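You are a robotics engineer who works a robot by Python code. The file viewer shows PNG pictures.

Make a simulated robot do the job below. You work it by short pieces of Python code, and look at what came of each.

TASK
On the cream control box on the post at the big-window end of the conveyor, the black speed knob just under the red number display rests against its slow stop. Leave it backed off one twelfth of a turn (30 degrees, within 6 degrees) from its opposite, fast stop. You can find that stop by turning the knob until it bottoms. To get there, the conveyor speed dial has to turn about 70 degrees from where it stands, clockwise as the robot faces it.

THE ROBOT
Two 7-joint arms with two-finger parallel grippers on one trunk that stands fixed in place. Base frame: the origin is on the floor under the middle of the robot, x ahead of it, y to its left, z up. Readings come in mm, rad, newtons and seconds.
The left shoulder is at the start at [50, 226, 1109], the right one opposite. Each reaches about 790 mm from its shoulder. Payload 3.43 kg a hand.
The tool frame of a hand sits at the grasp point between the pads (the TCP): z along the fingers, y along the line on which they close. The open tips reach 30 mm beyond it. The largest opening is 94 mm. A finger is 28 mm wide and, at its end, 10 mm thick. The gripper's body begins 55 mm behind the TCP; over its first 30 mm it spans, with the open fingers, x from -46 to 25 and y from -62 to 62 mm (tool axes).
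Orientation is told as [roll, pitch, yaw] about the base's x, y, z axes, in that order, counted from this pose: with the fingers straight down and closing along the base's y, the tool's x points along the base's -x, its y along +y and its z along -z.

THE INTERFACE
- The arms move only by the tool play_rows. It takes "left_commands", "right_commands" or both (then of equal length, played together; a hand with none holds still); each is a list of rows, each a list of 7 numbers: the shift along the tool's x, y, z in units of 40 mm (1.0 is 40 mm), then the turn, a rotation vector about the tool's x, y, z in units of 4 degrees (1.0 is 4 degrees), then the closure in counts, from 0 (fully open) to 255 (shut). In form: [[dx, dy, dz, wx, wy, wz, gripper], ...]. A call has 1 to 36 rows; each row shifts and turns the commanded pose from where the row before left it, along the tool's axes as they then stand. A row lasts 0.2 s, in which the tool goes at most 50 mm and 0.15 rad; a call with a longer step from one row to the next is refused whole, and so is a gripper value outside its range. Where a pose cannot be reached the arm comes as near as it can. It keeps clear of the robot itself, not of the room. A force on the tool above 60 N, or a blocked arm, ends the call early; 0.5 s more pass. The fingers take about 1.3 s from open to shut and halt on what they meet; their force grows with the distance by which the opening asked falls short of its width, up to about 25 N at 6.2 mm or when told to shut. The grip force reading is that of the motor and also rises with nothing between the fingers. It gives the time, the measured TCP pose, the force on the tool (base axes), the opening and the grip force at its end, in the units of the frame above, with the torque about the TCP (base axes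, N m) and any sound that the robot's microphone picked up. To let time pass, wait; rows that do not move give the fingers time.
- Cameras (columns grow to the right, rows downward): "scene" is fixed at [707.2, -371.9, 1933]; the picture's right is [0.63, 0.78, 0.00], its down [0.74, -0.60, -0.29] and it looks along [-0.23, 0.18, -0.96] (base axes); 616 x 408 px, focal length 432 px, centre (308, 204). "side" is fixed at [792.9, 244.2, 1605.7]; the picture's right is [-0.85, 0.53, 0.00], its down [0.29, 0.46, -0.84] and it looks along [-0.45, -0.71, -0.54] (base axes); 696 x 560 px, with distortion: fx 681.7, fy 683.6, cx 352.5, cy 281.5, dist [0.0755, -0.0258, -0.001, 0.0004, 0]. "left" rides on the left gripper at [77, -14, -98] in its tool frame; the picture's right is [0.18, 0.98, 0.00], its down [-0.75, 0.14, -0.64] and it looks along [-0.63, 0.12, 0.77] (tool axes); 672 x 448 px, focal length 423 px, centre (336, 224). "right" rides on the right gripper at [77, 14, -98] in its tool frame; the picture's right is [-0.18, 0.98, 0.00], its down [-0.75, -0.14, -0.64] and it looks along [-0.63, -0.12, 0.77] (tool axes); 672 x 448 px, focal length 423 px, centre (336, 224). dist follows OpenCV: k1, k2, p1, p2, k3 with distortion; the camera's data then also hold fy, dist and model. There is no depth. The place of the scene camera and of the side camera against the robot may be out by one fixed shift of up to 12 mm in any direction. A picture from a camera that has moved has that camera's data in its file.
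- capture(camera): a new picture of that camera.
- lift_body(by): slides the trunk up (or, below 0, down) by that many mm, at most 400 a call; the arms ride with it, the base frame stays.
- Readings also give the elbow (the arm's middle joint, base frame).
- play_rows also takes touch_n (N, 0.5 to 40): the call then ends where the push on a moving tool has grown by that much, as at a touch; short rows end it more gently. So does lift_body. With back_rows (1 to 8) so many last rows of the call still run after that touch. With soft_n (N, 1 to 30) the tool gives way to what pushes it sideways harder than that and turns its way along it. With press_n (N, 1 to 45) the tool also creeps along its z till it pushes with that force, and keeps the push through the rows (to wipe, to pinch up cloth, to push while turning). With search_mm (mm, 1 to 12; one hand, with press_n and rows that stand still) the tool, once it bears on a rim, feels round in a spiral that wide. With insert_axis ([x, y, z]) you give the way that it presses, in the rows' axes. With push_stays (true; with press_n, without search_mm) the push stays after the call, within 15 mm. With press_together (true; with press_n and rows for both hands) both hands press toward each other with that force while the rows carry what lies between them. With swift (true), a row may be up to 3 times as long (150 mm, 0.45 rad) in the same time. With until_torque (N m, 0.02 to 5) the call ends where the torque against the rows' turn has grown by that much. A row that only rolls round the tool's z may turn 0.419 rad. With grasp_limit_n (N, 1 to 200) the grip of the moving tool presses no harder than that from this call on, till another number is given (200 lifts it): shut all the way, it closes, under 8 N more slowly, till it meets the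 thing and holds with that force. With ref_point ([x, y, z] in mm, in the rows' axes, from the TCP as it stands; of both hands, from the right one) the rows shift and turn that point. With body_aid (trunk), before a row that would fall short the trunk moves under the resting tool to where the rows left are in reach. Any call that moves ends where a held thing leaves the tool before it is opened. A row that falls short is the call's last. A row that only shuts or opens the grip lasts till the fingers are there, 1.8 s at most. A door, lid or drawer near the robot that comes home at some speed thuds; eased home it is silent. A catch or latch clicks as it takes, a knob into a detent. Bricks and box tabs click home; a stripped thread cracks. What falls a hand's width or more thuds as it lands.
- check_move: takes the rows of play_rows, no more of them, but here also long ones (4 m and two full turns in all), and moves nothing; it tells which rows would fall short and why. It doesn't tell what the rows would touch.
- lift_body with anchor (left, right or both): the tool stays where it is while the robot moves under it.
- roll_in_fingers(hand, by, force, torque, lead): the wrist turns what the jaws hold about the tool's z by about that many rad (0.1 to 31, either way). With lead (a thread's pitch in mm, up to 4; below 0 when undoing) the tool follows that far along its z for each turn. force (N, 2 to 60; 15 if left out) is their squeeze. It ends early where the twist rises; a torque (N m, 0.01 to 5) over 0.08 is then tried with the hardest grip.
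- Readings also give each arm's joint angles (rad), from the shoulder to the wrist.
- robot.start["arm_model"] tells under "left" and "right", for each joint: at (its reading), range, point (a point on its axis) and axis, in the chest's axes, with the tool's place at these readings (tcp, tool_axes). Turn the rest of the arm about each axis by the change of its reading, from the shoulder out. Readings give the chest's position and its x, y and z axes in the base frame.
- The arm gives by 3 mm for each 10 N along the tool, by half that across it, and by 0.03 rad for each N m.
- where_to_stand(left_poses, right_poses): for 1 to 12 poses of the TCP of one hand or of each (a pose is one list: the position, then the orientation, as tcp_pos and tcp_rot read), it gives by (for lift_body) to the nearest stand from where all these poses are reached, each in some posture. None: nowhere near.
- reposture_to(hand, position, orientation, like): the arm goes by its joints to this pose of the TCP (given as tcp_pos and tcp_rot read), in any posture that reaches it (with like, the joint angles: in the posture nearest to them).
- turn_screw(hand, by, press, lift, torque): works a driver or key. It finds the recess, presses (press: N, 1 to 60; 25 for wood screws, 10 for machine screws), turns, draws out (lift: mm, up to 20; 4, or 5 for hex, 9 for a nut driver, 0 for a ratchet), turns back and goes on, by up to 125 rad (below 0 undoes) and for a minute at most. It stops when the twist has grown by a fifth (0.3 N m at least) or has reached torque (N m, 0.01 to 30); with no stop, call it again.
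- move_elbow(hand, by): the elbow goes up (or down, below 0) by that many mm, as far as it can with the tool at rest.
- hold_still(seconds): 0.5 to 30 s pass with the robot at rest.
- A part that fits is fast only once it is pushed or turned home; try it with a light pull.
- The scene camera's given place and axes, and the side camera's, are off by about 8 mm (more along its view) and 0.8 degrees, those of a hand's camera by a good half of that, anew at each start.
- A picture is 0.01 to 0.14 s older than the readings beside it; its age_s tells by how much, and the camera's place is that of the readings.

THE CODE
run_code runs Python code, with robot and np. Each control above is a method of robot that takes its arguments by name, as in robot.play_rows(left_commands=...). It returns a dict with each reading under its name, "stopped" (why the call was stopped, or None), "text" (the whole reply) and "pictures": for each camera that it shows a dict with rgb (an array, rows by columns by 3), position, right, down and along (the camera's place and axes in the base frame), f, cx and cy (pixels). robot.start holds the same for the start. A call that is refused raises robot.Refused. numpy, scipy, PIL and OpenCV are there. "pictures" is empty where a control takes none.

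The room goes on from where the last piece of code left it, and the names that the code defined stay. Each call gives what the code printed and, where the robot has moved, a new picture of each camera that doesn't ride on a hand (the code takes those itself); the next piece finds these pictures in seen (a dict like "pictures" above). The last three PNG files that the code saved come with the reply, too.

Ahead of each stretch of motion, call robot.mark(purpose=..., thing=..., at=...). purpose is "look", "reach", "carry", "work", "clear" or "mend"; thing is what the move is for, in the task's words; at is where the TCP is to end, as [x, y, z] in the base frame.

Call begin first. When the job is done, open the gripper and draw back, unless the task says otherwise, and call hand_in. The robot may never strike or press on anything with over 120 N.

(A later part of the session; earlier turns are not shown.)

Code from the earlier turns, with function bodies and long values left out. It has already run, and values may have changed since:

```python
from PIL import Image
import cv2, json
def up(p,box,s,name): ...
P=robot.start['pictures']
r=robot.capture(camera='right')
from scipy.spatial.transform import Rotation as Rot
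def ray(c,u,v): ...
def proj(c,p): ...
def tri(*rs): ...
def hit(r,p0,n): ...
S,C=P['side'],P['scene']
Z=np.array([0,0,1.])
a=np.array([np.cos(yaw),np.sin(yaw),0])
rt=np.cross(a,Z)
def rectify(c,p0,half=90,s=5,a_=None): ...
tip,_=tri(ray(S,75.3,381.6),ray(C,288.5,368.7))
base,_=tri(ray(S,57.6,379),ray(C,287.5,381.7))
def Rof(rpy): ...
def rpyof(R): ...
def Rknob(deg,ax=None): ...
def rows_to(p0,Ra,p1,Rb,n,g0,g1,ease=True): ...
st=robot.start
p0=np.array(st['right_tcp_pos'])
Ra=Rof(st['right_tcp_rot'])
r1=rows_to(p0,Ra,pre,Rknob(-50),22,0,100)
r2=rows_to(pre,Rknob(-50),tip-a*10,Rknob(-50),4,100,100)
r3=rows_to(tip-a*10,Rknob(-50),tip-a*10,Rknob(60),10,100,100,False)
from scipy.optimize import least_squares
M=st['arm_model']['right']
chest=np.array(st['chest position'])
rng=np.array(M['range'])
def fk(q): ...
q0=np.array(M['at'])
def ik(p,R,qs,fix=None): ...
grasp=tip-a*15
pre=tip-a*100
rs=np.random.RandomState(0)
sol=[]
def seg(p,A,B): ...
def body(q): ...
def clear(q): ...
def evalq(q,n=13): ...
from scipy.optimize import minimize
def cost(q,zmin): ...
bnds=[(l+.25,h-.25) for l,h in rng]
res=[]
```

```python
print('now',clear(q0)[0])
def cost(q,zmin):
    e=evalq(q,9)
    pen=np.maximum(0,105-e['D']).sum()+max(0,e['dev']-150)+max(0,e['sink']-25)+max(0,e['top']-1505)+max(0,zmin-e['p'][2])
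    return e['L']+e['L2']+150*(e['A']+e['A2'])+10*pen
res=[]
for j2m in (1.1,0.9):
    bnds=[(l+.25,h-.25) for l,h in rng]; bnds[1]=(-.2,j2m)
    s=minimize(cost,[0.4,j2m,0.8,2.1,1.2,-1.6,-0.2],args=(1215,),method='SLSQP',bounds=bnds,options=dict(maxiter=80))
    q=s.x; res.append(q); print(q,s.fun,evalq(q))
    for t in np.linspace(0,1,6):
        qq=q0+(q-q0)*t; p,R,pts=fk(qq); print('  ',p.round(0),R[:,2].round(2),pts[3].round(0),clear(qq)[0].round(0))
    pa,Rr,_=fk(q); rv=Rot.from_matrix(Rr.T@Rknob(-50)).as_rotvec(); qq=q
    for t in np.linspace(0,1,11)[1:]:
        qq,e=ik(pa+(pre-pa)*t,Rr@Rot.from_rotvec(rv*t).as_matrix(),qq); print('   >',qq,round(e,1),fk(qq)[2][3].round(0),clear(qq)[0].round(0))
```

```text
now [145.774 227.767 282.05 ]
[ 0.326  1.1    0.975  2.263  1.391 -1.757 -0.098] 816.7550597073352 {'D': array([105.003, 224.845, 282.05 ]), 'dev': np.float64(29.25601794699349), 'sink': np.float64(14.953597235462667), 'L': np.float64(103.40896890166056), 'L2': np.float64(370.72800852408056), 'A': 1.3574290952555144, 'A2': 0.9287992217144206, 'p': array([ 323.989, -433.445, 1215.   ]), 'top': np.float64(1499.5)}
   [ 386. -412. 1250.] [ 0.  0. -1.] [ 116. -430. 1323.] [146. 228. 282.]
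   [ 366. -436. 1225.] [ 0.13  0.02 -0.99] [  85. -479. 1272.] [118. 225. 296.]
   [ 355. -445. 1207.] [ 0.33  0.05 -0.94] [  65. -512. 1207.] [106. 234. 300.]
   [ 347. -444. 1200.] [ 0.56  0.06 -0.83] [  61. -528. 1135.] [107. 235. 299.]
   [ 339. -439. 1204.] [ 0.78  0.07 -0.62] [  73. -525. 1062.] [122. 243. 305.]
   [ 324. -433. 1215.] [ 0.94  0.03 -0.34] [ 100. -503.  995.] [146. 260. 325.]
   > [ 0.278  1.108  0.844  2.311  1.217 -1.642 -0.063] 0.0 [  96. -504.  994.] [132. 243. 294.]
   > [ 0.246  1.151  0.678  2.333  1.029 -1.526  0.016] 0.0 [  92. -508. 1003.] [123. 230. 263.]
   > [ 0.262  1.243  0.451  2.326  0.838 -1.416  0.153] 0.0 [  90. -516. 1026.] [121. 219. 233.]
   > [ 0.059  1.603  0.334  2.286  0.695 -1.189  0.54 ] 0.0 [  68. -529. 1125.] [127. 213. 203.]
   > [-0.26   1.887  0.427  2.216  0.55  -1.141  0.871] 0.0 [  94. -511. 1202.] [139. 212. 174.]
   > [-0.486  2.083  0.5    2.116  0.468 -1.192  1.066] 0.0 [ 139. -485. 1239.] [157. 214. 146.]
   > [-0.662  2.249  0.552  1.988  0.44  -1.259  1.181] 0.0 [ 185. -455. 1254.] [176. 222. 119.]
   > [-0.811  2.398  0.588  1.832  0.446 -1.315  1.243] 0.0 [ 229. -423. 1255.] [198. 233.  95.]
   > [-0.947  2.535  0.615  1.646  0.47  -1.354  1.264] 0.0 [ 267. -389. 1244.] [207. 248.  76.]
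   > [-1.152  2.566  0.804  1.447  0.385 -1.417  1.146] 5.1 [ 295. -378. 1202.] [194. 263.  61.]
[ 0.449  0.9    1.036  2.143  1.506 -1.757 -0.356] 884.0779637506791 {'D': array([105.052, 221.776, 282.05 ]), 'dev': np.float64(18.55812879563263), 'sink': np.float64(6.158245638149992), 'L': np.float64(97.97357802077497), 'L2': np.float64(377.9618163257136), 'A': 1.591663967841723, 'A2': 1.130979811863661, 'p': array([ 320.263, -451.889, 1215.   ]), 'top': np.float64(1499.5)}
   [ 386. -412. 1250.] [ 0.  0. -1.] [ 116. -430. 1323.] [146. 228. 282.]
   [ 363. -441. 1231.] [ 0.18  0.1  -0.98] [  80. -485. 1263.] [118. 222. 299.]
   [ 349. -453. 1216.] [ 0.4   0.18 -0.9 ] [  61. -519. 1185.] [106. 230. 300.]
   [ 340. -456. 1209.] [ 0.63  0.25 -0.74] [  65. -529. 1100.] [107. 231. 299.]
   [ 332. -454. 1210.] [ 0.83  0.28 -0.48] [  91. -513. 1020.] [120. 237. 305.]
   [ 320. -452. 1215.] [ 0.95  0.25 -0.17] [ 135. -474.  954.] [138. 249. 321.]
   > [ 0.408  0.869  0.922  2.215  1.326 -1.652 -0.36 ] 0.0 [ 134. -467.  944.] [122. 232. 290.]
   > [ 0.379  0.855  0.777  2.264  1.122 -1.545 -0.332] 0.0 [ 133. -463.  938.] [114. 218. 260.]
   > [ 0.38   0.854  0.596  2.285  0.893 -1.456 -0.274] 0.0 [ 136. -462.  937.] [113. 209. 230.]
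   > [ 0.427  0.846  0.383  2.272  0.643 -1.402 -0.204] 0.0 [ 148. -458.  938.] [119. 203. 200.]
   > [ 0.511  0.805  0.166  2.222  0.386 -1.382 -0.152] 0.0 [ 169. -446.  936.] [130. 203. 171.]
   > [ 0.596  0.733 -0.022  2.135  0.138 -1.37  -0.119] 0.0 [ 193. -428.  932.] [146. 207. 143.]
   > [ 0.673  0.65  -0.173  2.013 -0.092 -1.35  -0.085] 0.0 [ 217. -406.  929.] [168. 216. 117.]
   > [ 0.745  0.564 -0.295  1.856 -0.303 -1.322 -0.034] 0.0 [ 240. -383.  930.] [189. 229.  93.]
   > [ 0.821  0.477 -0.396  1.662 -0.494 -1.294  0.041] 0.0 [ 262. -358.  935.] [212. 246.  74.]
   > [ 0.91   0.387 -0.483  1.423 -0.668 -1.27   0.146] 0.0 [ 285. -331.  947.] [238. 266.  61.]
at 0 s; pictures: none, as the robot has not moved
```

```python
qpre,_=ik(pre,Rknob(-50),np.array([.95,.45,-.6,1.42,-.6,-1.3,0.2]),(0,0.95))
def path(qa,qb,n=9):
    out=[clear(qa+(qb-qa)*t) for t in np.linspace(0,1,n)]
    D=np.array([o[0] for o in out]).min(0); Ps=np.array([o[1] for o in out])
    return dict(D=D,dev=seg(Ps,Ps[0],Ps[-1]).max(),sink=min(Ps[0,2],Ps[-1,2])-Ps[:,2].min(),L=np.linalg.norm(np.diff(Ps,axis=0),axis=1).sum(),
      A=sum(Rot.from_matrix(out[i][2].T@out[i+1][2]).magnitude() for i in range(n-1)),p=Ps[-1])
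def cost(q):
    e=path(q0,q); f=path(q,qpre)
    pen=max(0,95-e['D'][0])+max(0,95-f['D'][0])+max(0,e['sink']-20)+max(0,f['sink']-20)+max(0,1205-e['p'][2])+0.2*max(0,390-e['p'][0])
    return e['L']+f['L']+150*(e['A']+f['A'])+10*pen
bnds=[(l+.15,h-.25) for l,h in rng]; bnds[1]=(-.2,0.9)
s=minimize(cost,res[1],method='SLSQP',bounds=bnds,options=dict(maxiter=80)); qv=s.x
print(qv,path(q0,qv),path(qv,qpre))
for qa,qb in((q0,qv),(qv,qpre)):
    for t in np.linspace(0,1,6):
        qq=qa+(qb-qa)*t; p,R,pts=fk(qq); print('  ',p.round(0),R[:,2].round(2),R[:,0].round(2),pts[3].round(0),clear(qq)[0].round(0))
pa,Rr,_=fk(qv); rv=Rot.from_matrix(Rr.T@Rknob(-50)).as_rotvec(); qq=qv
for t in np.linspace(0,1,11)[1:]:
    qq,e=ik(pa+(pre-pa)*t,Rr@Rot.from_rotvec(rv*t).as_matrix(),qq); print('   >',qq,round(e,1),fk(qq)[2][3].round(0),clear(qq)[0].round(0))
```

```text
[ 1.133  0.9    0.489  1.92   0.951 -1.851 -0.166] {'D': array([ 95.113, 173.528, 282.05 ]), 'dev': np.float64(103.17841748619122), 'sink': np.float64(19.999992472486156), 'L': np.float64(256.71426371093986), 'A': 1.4516720596819657, 'p': array([ 375.356, -494.442, 1315.185])} {'D': array([106.33 , 101.76 ,  42.475]), 'dev': np.float64(71.76939051972599), 'sink': np.float64(0.0), 'L': np.float64(427.36578478983546), 'A': 1.2996038070671527, 'p': array([ 662.923, -364.702, 1081.442])}
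   [ 386. -412. 1250.] [ 0.  0. -1.] [-1. -0.  0.] [ 116. -430. 1323.] [146. 228. 282.]
   [ 345. -486. 1248.] [ 0.23 -0.01 -0.97] [-0.97 -0.01 -0.23] [  59. -486. 1264.] [119. 219. 329.]
   [ 331. -528. 1234.] [ 0.47 -0.01 -0.88] [-0.88 -0.04 -0.47] [  43. -520. 1183.] [105. 212. 336.]
   [ 343. -541. 1231.] [ 0.7  -0.02 -0.71] [-0.71 -0.09 -0.7 ] [  73. -529. 1105.] [ 95. 191. 320.]
   [ 366. -527. 1257.] [ 0.89 -0.03 -0.45] [-0.45 -0.13 -0.88] [ 139. -511. 1054.] [113. 174. 295.]
   [ 375. -494. 1315.] [ 0.99 -0.04 -0.13] [-0.13 -0.15 -0.98] [ 221. -469. 1047.] [178. 185. 299.]
   [ 375. -494. 1315.] [ 0.99 -0.04 -0.13] [-0.13 -0.15 -0.98] [ 221. -469. 1047.] [178. 185. 299.]
   [ 464. -502. 1270.] [ 0.94 -0.2  -0.27] [-0.29 -0.05 -0.96] [ 241. -449. 1031.] [128. 121. 193.]
   [ 537. -496. 1215.] [ 0.85 -0.38 -0.37] [-0.41 -0.04 -0.91] [ 258. -426. 1014.] [106. 102. 105.]
   [ 592. -474. 1161.] [ 0.75 -0.56 -0.35] [-0.5  -0.13 -0.86] [ 271. -401.  996.] [127. 127.  53.]
   [ 633. -432. 1117.] [ 0.69 -0.68 -0.22] [-0.55 -0.31 -0.78] [ 280. -375.  978.] [180. 183.  43.]
   [ 663. -365. 1081.] [ 0.71 -0.7   0.  ] [-0.54 -0.54 -0.64] [ 286. -347.  959.] [235. 266.  61.]
   > [ 1.025  0.857  0.449  1.998  0.836 -1.776 -0.178] 0.0 [ 223. -460. 1023.] [160. 174. 262.]
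   > [ 0.933  0.822  0.377  2.054  0.704 -1.695 -0.176] 0.0 [ 223. -453. 1003.] [146. 167. 227.]
   > [ 0.865  0.793  0.277  2.084  0.553 -1.614 -0.158] 0.0 [ 221. -445.  987.] [135. 165. 195.]
   > [ 0.822  0.763  0.155  2.084  0.384 -1.543 -0.131] 0.0 [ 222. -437.  974.] [131. 168. 167.]
   > [ 0.803  0.726  0.022  2.054  0.203 -1.484 -0.098] 0.0 [ 227. -427.  965.] [136. 175. 143.]
   > [ 0.803  0.679 -0.109  1.992  0.019 -1.434 -0.063] 0.0 [ 235. -414.  957.] [150. 187. 123.]
   > [ 0.816  0.622 -0.23   1.899 -0.161 -1.39  -0.023] 0.0 [ 245. -398.  951.] [169. 202. 103.]
   > [ 0.84   0.559 -0.339  1.774 -0.332 -1.351  0.026] 0.0 [ 257. -381.  948.] [191. 221.  82.]
   > [ 0.876  0.49  -0.437  1.617 -0.493 -1.317  0.09 ] 0.0 [ 270. -361.  948.] [214. 243.  69.]
   > [ 0.926  0.413 -0.525  1.423 -0.641 -1.289  0.171] 0.0 [ 286. -338.  952.] [238. 266.  61.]
at 0 s; pictures: none, as the robot has not moved
```

```python
qm=0.55*res[1]+0.45*qv; qm[2]-=0.08; qm[4]-=0.1
e=path(q0,qm,21); pa,Rr,pts=fk(qm); print(qm,e,Rr[:,2],pts[3])
assert e['D'][0]>80 and pa[2]>1225 and e['sink']<45
robot.mark(purpose='reach',thing='black speed knob',at=[float(v) for v in grasp])
r=robot.reposture_to(hand='right',position=pa.tolist(),orientation=rpyof(Rr).tolist(),like=qm.tolist())
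print(r['text'])
p0=np.array(r['right_tcp_pos']); Ra=Rof(r['right_tcp_rot'])
r1=rows_to(p0,Ra,pre,Rknob(-50),18,0,130)
r2=rows_to(pre,Rknob(-50),tip-a*5,Rknob(-50),4,130,130)
r3=rows_to(tip-a*5,Rknob(-50),tip-a*5,Rknob(60),10,130,130,False)
print(np.abs(r1).max(0))
print(robot.check_move(right_commands=r1+r2+r3)['text'])
```

```text
[ 0.757  0.9    0.71   2.042  1.156 -1.8   -0.271] {'D': array([ 73.34 , 187.099, 282.05 ]), 'dev': np.float64(51.04763084698264), 'sink': np.float64(36.851424434143155), 'L': np.float64(170.15047106501325), 'A': 1.419192327781369, 'p': array([ 373.443, -476.038, 1242.315])} [ 0.974  0.075 -0.212] [ 183.299 -471.161  988.484]
Traceback (most recent call last):
  File "code9", line 4, in <module>
    assert e['D'][0]>80 and pa[2]>1225 and e['sink']<45
           ^^^^^^^^^^^^^^^^^^^^^^^^^^^^^^^^^^^^^^^^^^^^
AssertionError
at 0 s; pictures: none, as the robot has not moved
```

```python
qref=0.55*res[1]+0.45*qv
def cost(q):
    e=path(q0,q)
    return 1000*((q-qref)**2).sum()+10*(max(0,100-e['D'][0])+max(0,e['sink']-20)+max(0,1240-e['p'][2]))
qm=minimize(cost,qref,method='SLSQP',bounds=bnds).x
e=path(q0,qm,21); pa,Rr,pts=fk(qm); print(qm,e,Rr[:,2],pts[3])
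assert e['D'][0]>90 and pa[2]>1225 and e['sink']<45
robot.mark(purpose='reach',thing='black speed knob',at=[float(v) for v in grasp])
r=robot.reposture_to(hand='right',position=pa.tolist(),orientation=rpyof(Rr).tolist(),like=qm.tolist())
print(r['text'])
p0=np.array(r['right_tcp_pos']); Ra=Rof(r['right_tcp_rot'])
r1=rows_to(p0,Ra,pre,Rknob(-50),18,0,130)
r2=rows_to(pre,Rknob(-50),tip-a*5,Rknob(-50),4,130,130)
r3=rows_to(tip-a*5,Rknob(-50),tip-a*5,Rknob(60),10,130,130,False)
print(np.abs(r1).max(0))
print(robot.check_move(right_commands=r1+r2+r3)['text'])
```

```text
[ 0.787  0.9    0.819  2.045  1.257 -1.79  -0.275] {'D': array([100.238, 205.573, 282.05 ]), 'dev': np.float64(41.58536901868191), 'sink': np.float64(20.071793725764564), 'L': np.float64(139.55415580353144), 'A': 1.5640127635023726, 'p': array([ 342.1  , -478.992, 1268.445])} [ 0.988  0.131 -0.081] [ 184.895 -472.144  992.374]
Traceback (most recent call last):
  File "code10", line 10, in <module>
    r=robot.reposture_to(hand='right',position=pa.tolist(),orientation=rpyof(Rr).tolist(),like=qm.tolist())
Refused: it found no way there; nothing moved
at 0 s; pictures: scene, side
```

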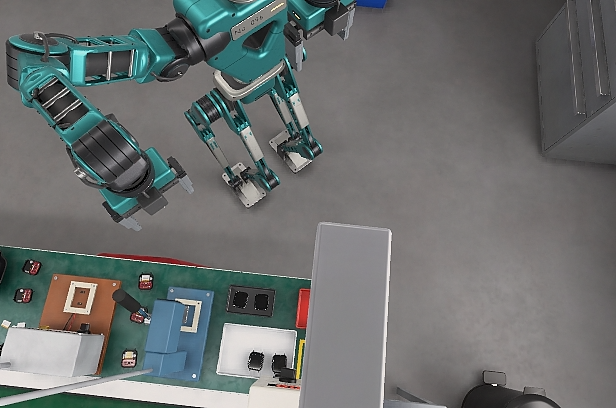

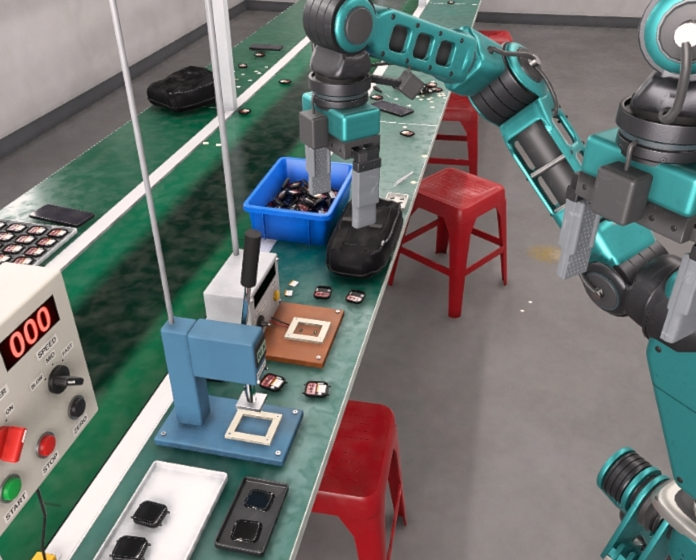

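```python
import time
def rows_from(poses,g):
    rows=[]
    for i in range(1,len(poses)):
        (p,R),(pn,Rn)=poses[i-1],poses[i]
        rows.append([float(v) for v in (*(R.T@(pn-p)/40),*(np.degrees(Rot.from_matrix(R.T@Rn).as_rotvec())/4),g[i-1] if hasattr(g,'__len__') else g)])
    return rows
p0=np.array(st['right_tcp_pos']); Ra=Rof(st['right_tcp_rot'])
tail=[(pre,Rknob(-50)),(tip-a*5,Rknob(-50)),(tip-a*5,Rknob(60))]
for nm,q in(('qm',qm),('qv',qv),('res1',res[1])):
    ps=[(p0,Ra)]+[fk(q0+(q-q0)*t)[:2] for t in np.linspace(0,1,13)[1:]]
    t0=time.time()
    print(nm,'leg1',robot.check_move(right_commands=rows_from(ps,0))['text'])
    print(nm,'all',robot.check_move(right_commands=rows_from(ps+tail,0))['text'],time.time()-t0)
for roll in (130,-230):
    ps=[(p0,Ra),((p0+pre)/2,Ra@Rot.from_rotvec(0.5*Rot.from_matrix(Ra.T@Rknob(-50)).as_rotvec()).as_matrix()@Rot.from_rotvec([0,0,np.radians((roll+50)/2)]).as_matrix()),(pre,Rknob(roll)),(tip-a*5,Rknob(roll)),(tip-a*5,Rknob(roll+110))]
    print(roll,robot.check_move(right_commands=rows_from(ps,0))['text'])
```

```text
qm leg1 every row is in reach
qm all every row is in reach 0.23206281661987305
qv leg1 every row is in reach
qv all every row is in reach 0.2723522186279297
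res1 leg1 every row is in reach
res1 all every row is in reach 0.21381235122680664
130 right hand would fall short: row 2, 3, 4 (row 2: joint 1, 7 at its end (1 is at the shoulder); short by 83.0 mm and 0.838 rad; another posture of the arm reaches the last pose; with body_aid the robot looks for a place from which the rows are in reach)
-230 right hand would fall short: row 2, 3, 4 (row 2: joint 1, 2 at its end (1 is at the shoulder); short by 9.0 mm and 0.07 rad; another posture of the arm reaches the last pose; with body_aid the robot looks for a place from which the rows are in reach)
at 0 s; pictures: scene, side
```

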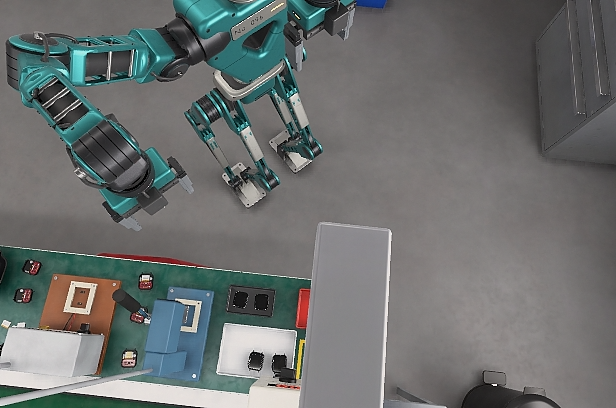

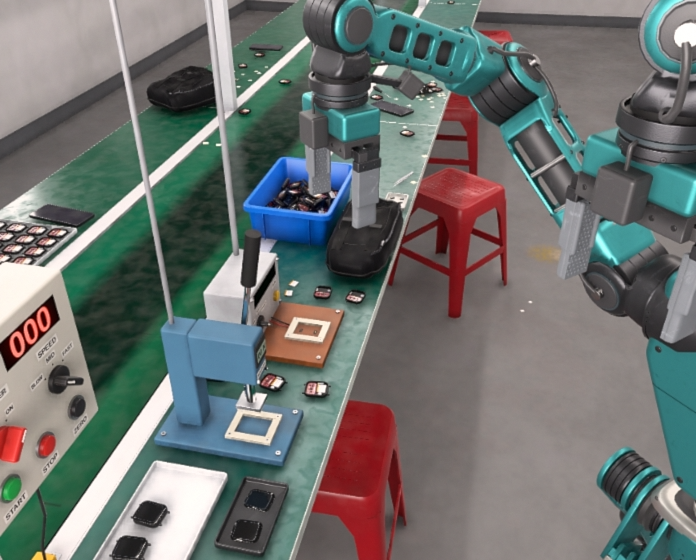

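```python
pv,Rv,_=fk(res[1]); Rb=Rknob(-50)
wv=Rot.from_matrix(Ra.T@Rv).as_rotvec(); wb=Rot.from_matrix(Ra.T@Rb).as_rotvec()
def bez(lp,lr,n=28):
    cp=(p0+pre)/2+lp*(pv-(p0+pre)/2); cw=wb/2+lr*(wv-wb/2)
    T=np.linspace(0,1,201)[:,None]
    Pp=(1-T)**2*p0+2*T*(1-T)*cp+T**2*pre; W=2*T*(1-T)*cw+T**2*wb
    ds=np.hypot(np.linalg.norm(np.diff(Pp,axis=0),axis=1),300*np.linalg.norm(np.diff(W,axis=0),axis=1)); sarc=np.r_[0,np.cumsum(ds)]; sarc/=sarc[-1]
    v=np.minimum(1,np.minimum(np.arange(1,n+1),np.arange(n,0,-1))/4); u=np.r_[0,np.cumsum(v)]/v.sum()
    ts=np.interp(u,sarc,T[:,0])
    return [((1-t)**2*p0+2*t*(1-t)*cp+t*t*pre,Ra@Rot.from_rotvec(2*t*(1-t)*cw+t*t*wb).as_matrix()) for t in ts]
for lp in (0,0.7,1.0,1.4,2.0):
    for lr in (0.5,1,1.5,2):
        ps=bez(lp,lr); rows=rows_from(ps,0)
        print(lp,lr,round(sum(np.linalg.norm(r[:3]) for r in rows)*40),round(sum(np.linalg.norm(r[3:6]) for r in rows)*4),robot.check_move(right_commands=rows_from(ps+tail[1:],0))['text'][:130])
```

```text
0 0.5 328 96 right hand would fall short: row 28, 29, 30 (row 28: joint 1, 2 at its end (1 is at the shoulder); short by 4.0 mm and 0.017 rad; 
0 1 328 112 right hand would fall short: row 28, 29, 30 (row 28: joint 1, 2 at its end (1 is at the shoulder); short by 4.0 mm and 0.017 rad; 
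0 1.5 328 133 right hand would fall short: row 28, 29, 30 (row 28: joint 1, 2 at its end (1 is at the shoulder); short by 3.0 mm and 0.017 rad; 
0 2 328 156 right hand would fall short: row 29, 30 (row 29: joint 1, 2 at its end (1 is at the shoulder); short by 92.0 mm and 0.017 rad; ano
0.7 0.5 337 96 right hand would fall short: row 28, 29, 30 (row 28: joint 1, 2 at its end (1 is at the shoulder); short by 4.0 mm and 0.017 rad; 
0.7 1 337 112 right hand would fall short: row 28, 29, 30 (row 28: joint 1, 2 at its end (1 is at the shoulder); short by 4.0 mm and 0.017 rad; 
0.7 1.5 337 133 every row is in reach
0.7 2 337 156 every row is in reach
1.0 0.5 359 96 right hand would fall short: row 28, 29, 30 (row 28: joint 1, 2 at its end (1 is at the shoulder); short by 5.0 mm and 0.017 rad; 
1.0 1 359 112 every row is in reach
1.0 1.5 359 133 every row is in reach
1.0 2 359 156 every row is in reach
1.4 0.5 411 96 right hand would fall short: row 28, 29, 30 (row 28: joint 1, 2 at its end (1 is at the shoulder); short by 5.0 mm and 0.017 rad; 
1.4 1 411 112 every row is in reach
1.4 1.5 411 133 every row is in reach
1.4 2 411 156 every row is in reach
2.0 0.5 514 96 every row is in reach
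2.0 1 514 112 every row is in reach
2.0 1.5 514 133 every row is in reach
2.0 2 514 156 every row is in reach
at 0 s; pictures: scene, side
```

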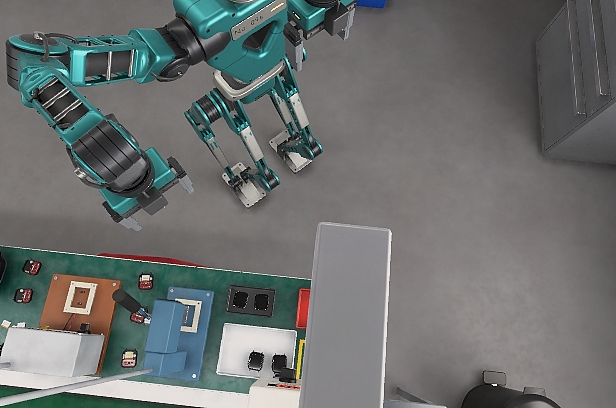

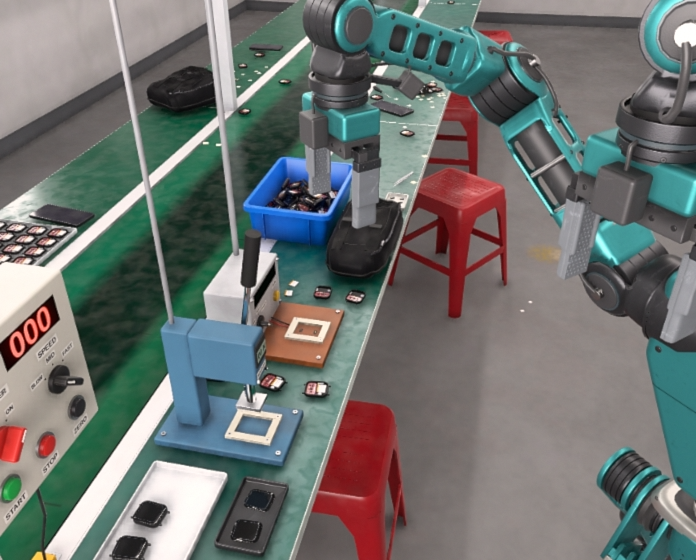

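```python
ps=bez(1.3,1.3,28); g=[0]*16+list(np.linspace(0,150,13)[1:])
rows=rows_from(ps,g)
print(max(np.linalg.norm(r[:3]) for r in rows)*40,np.radians(max(np.linalg.norm(r[3:6]) for r in rows)*4),seg(np.array([p for p,_ in ps]),(436,-594,1120),(455,-609,950)).min())
chk=robot.check_move(right_commands=rows+rows_from([ps[-1]]+tail[1:],150))['text']; print(chk); assert 'every row' in chk
robot.mark(purpose='reach',thing='black speed knob',at=[float(v) for v in grasp])
r=robot.play_rows(right_commands=rows); print(r['text'])
H1=robot.capture(camera='right')['pictures']['right']; r_1=r
print({k:v for k,v in H1.items() if k!='rgb'})
up(H1,(0,0,672,448),2,'a.png')
```

```text
23.457735914581882 0.10673730300644056 181.181110559906
every row is in reach
time: 6.0
left_tcp_pos: [345.9, -37.8, 1313.0]
left_tcp_rot: [0.001, -0.001, 0.002]
left_ft_force: [-0.3, 0.5, 0.0]
left_wrist_torque: [0.0, -0.01, 0.01]
left_gripper_width: 94.0
left_grasp_force: 0.0
left_joint angles: [2.581, -0.066, -1.744, 0.878, 2.538, -2.011, 1.086]
left_elbow: [213.2, 185.8, 1362.5]
right_tcp_pos: [663.6, -365.3, 1081.7]
right_tcp_rot: [-1.572, -0.697, 0.798]
right_ft_force: [-0.4, 0.8, -0.1]
right_wrist_torque: [0.0, -0.02, 0.04]
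right_gripper_width: 38.9
right_grasp_force: 0.0
right_joint angles: [0.984, 0.501, -0.675, 1.424, -0.543, -1.34, 0.265]
right_elbow: [283.5, -363.7, 972.4]
right joints allow a turn about the tool's z of: [3.316, -4.189]
trunk travel left (down, up): [-136.0, 131.0]
chest position: [-0.4, 0.5, 1107.9]
chest axes: [[1.0, 0.0, 0.0], [0.0, 1.0, 0.0], [0.0, 0.0, 1.0]]
{'position': array([ 557. , -332.6, 1020. ]), 'right': array([ 0.54 ,  0.553, -0.635]), 'down': array([-0.119,  0.797,  0.593]), 'along': array([ 0.834, -0.244,  0.495]), 'f': 423.2, 'cx': 336.0, 'cy': 224.0, 'age_s': 0.025}
at 6 s; pictures: scene, side, a.png
```

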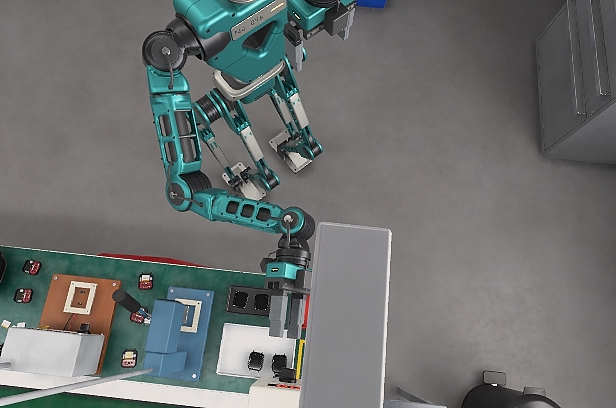

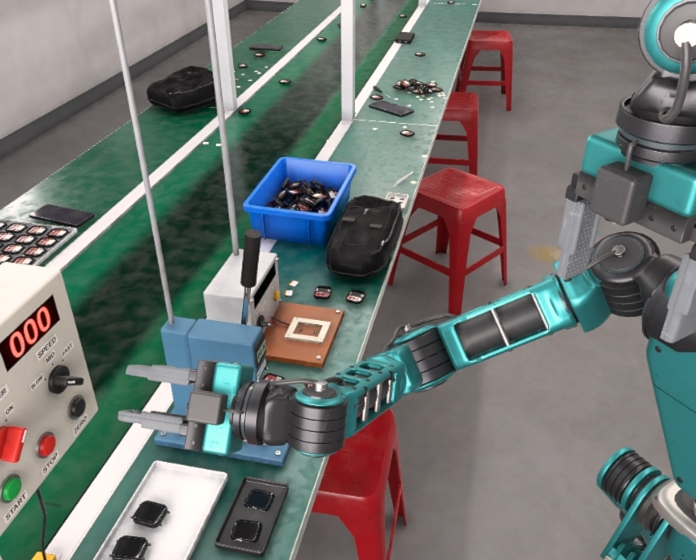

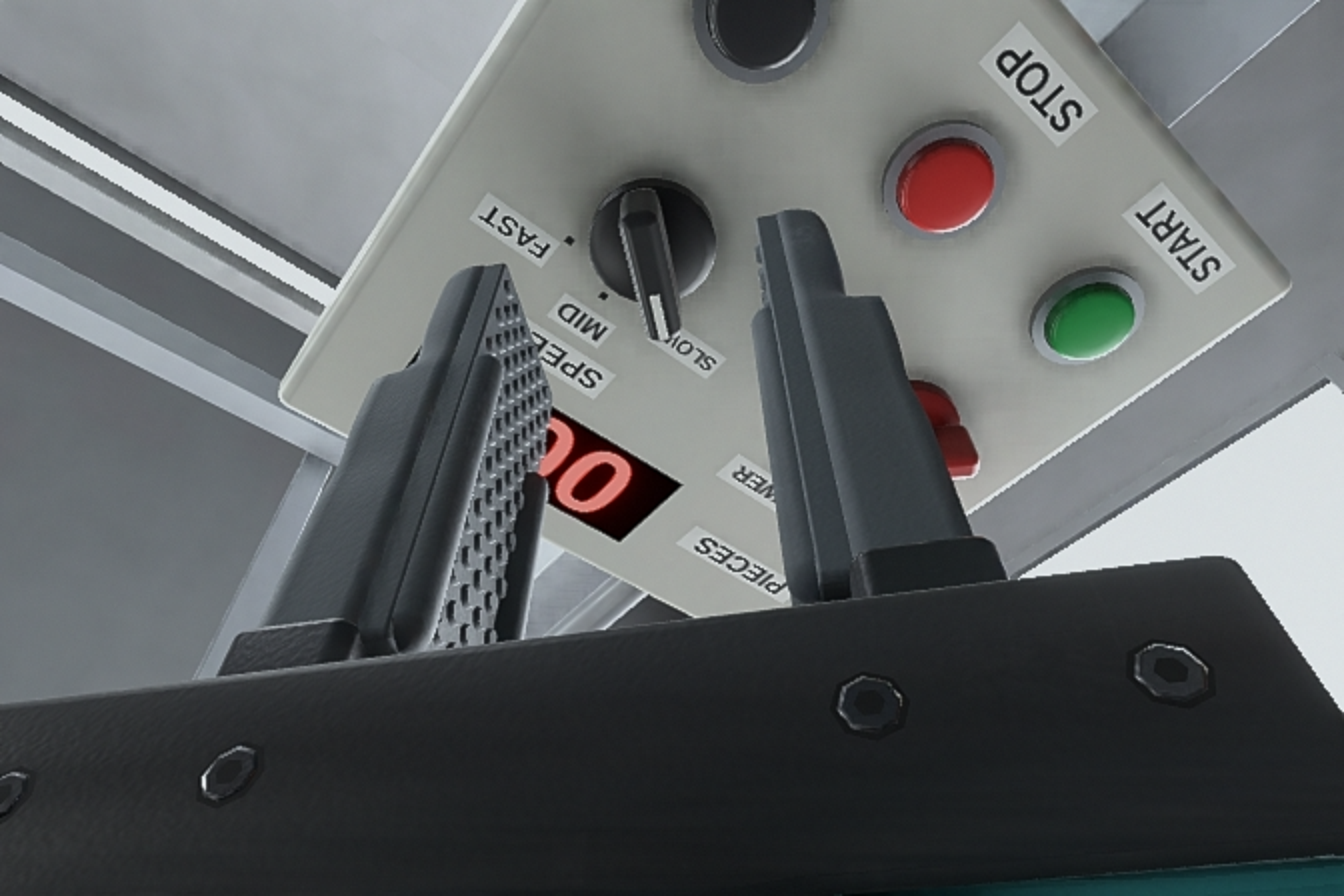

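```python
S1,C1=seen['side'],seen['scene']
T1=np.array(r_1['right_tcp_pos']); R1=Rof(r_1['right_tcp_rot'])
print('cam in tool',R1.T@(H1['position']-T1),R1.T@H1['right'],R1.T@H1['down'],R1.T@H1['along'])
def over(c,box,s,pts,name=None):
    im=np.array(Image.fromarray(c['rgb']).crop(box).resize(((box[2]-box[0])*s,(box[3]-box[1])*s),Image.BICUBIC))
    for p in pts:
        u,v=(proj(c,p)-box[:2])*s; cv2.drawMarker(im,(int(round(u)),int(round(v))),(255,255,0),cv2.MARKER_CROSS,10,1)
    if name: Image.fromarray(im).save(name)
    return im
w=38.9/2
fp=[T1+R1@np.array([x,y,30]) for x in(-14,0,14) for y in(-w,w)]
over(H1,(220,70,440,250),5,fp+[tip,base],'a.png'); over(S1,(30,340,240,460),6,fp+[tip,base],'b.png'); over(C1,(250,270,320,400),8,fp+[tip,base],'c.png')
```

```text
cam in tool [ 78.719  14.446 -99.168] [-0.185  0.983 -0.001] [-0.754 -0.142 -0.641] [-0.63  -0.118  0.768]
at 6 s; pictures: a.png, b.png, c.png
```

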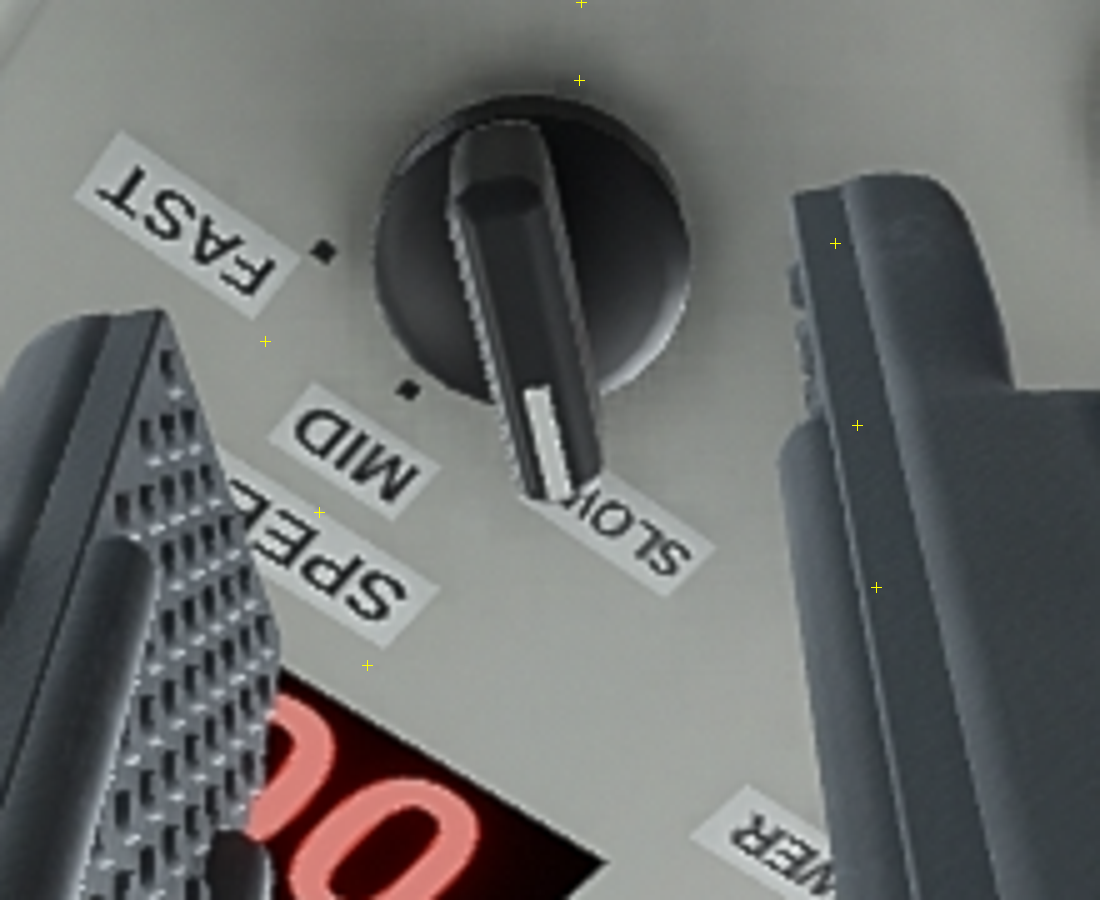

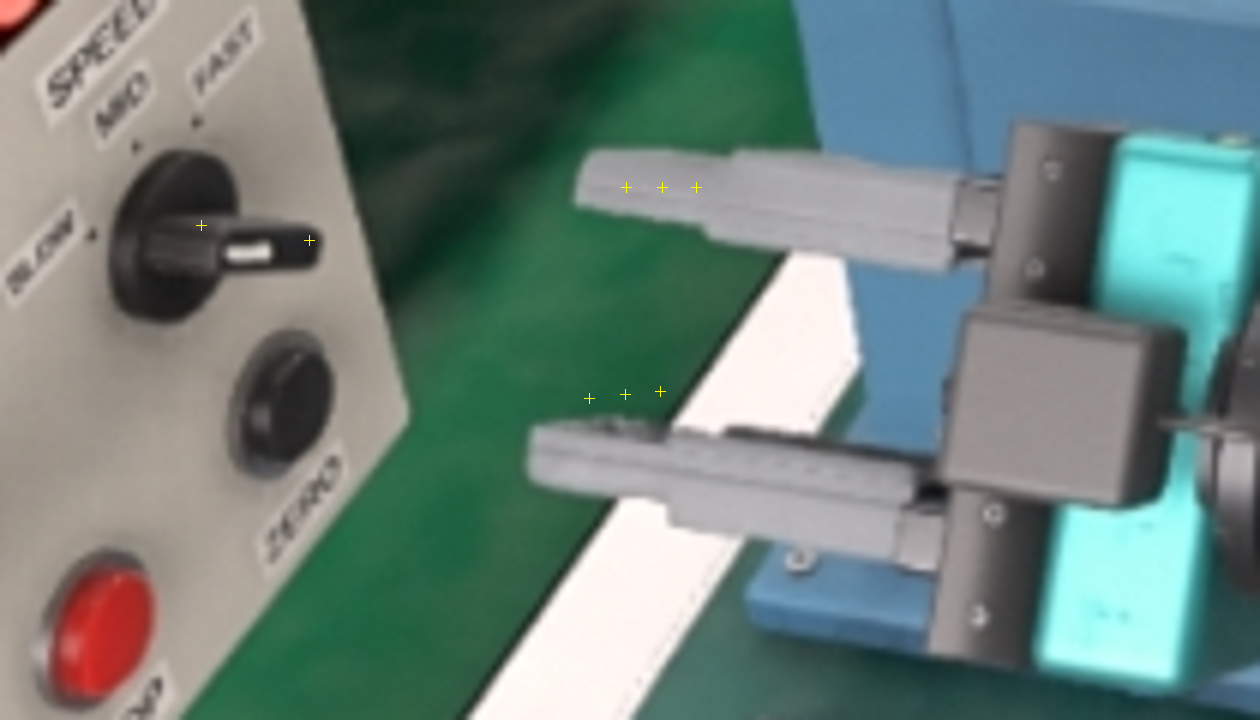

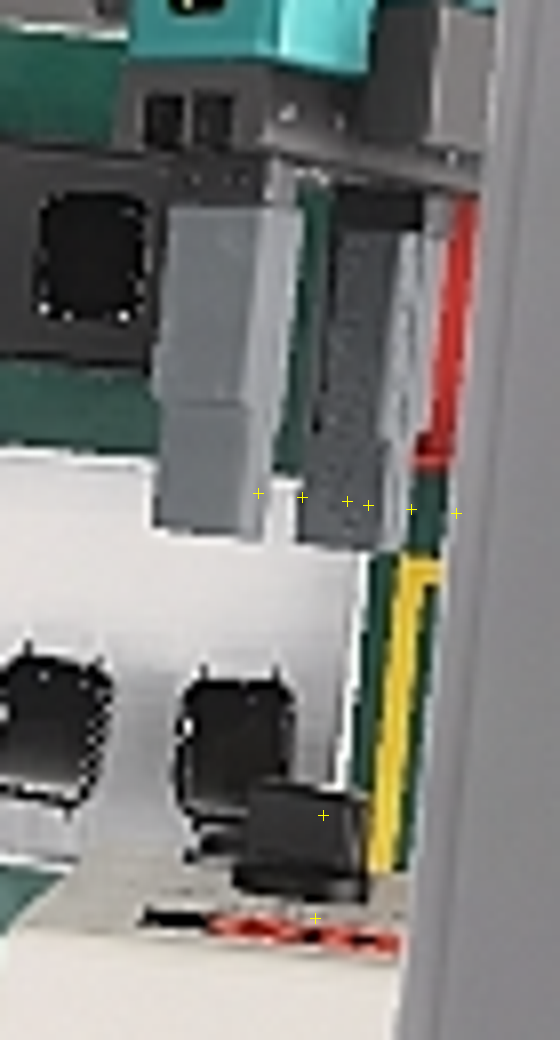

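```python
up(H1,(420,0,660,200),5,'a.png'); up(S1,(0,390,110,540),8,'b.png')
H0=P['right']
A_=Image.fromarray(H0['rgb']).crop((130,125,230,235)).resize((700,770),Image.BICUBIC); B_=Image.fromarray(H0['rgb']).crop((440,70,540,180)).resize((700,770),Image.BICUBIC)
Image.fromarray(np.hstack([A_,B_])).save('c.png')
```

```text
at 6 s; pictures: a.png, b.png, c.png
```

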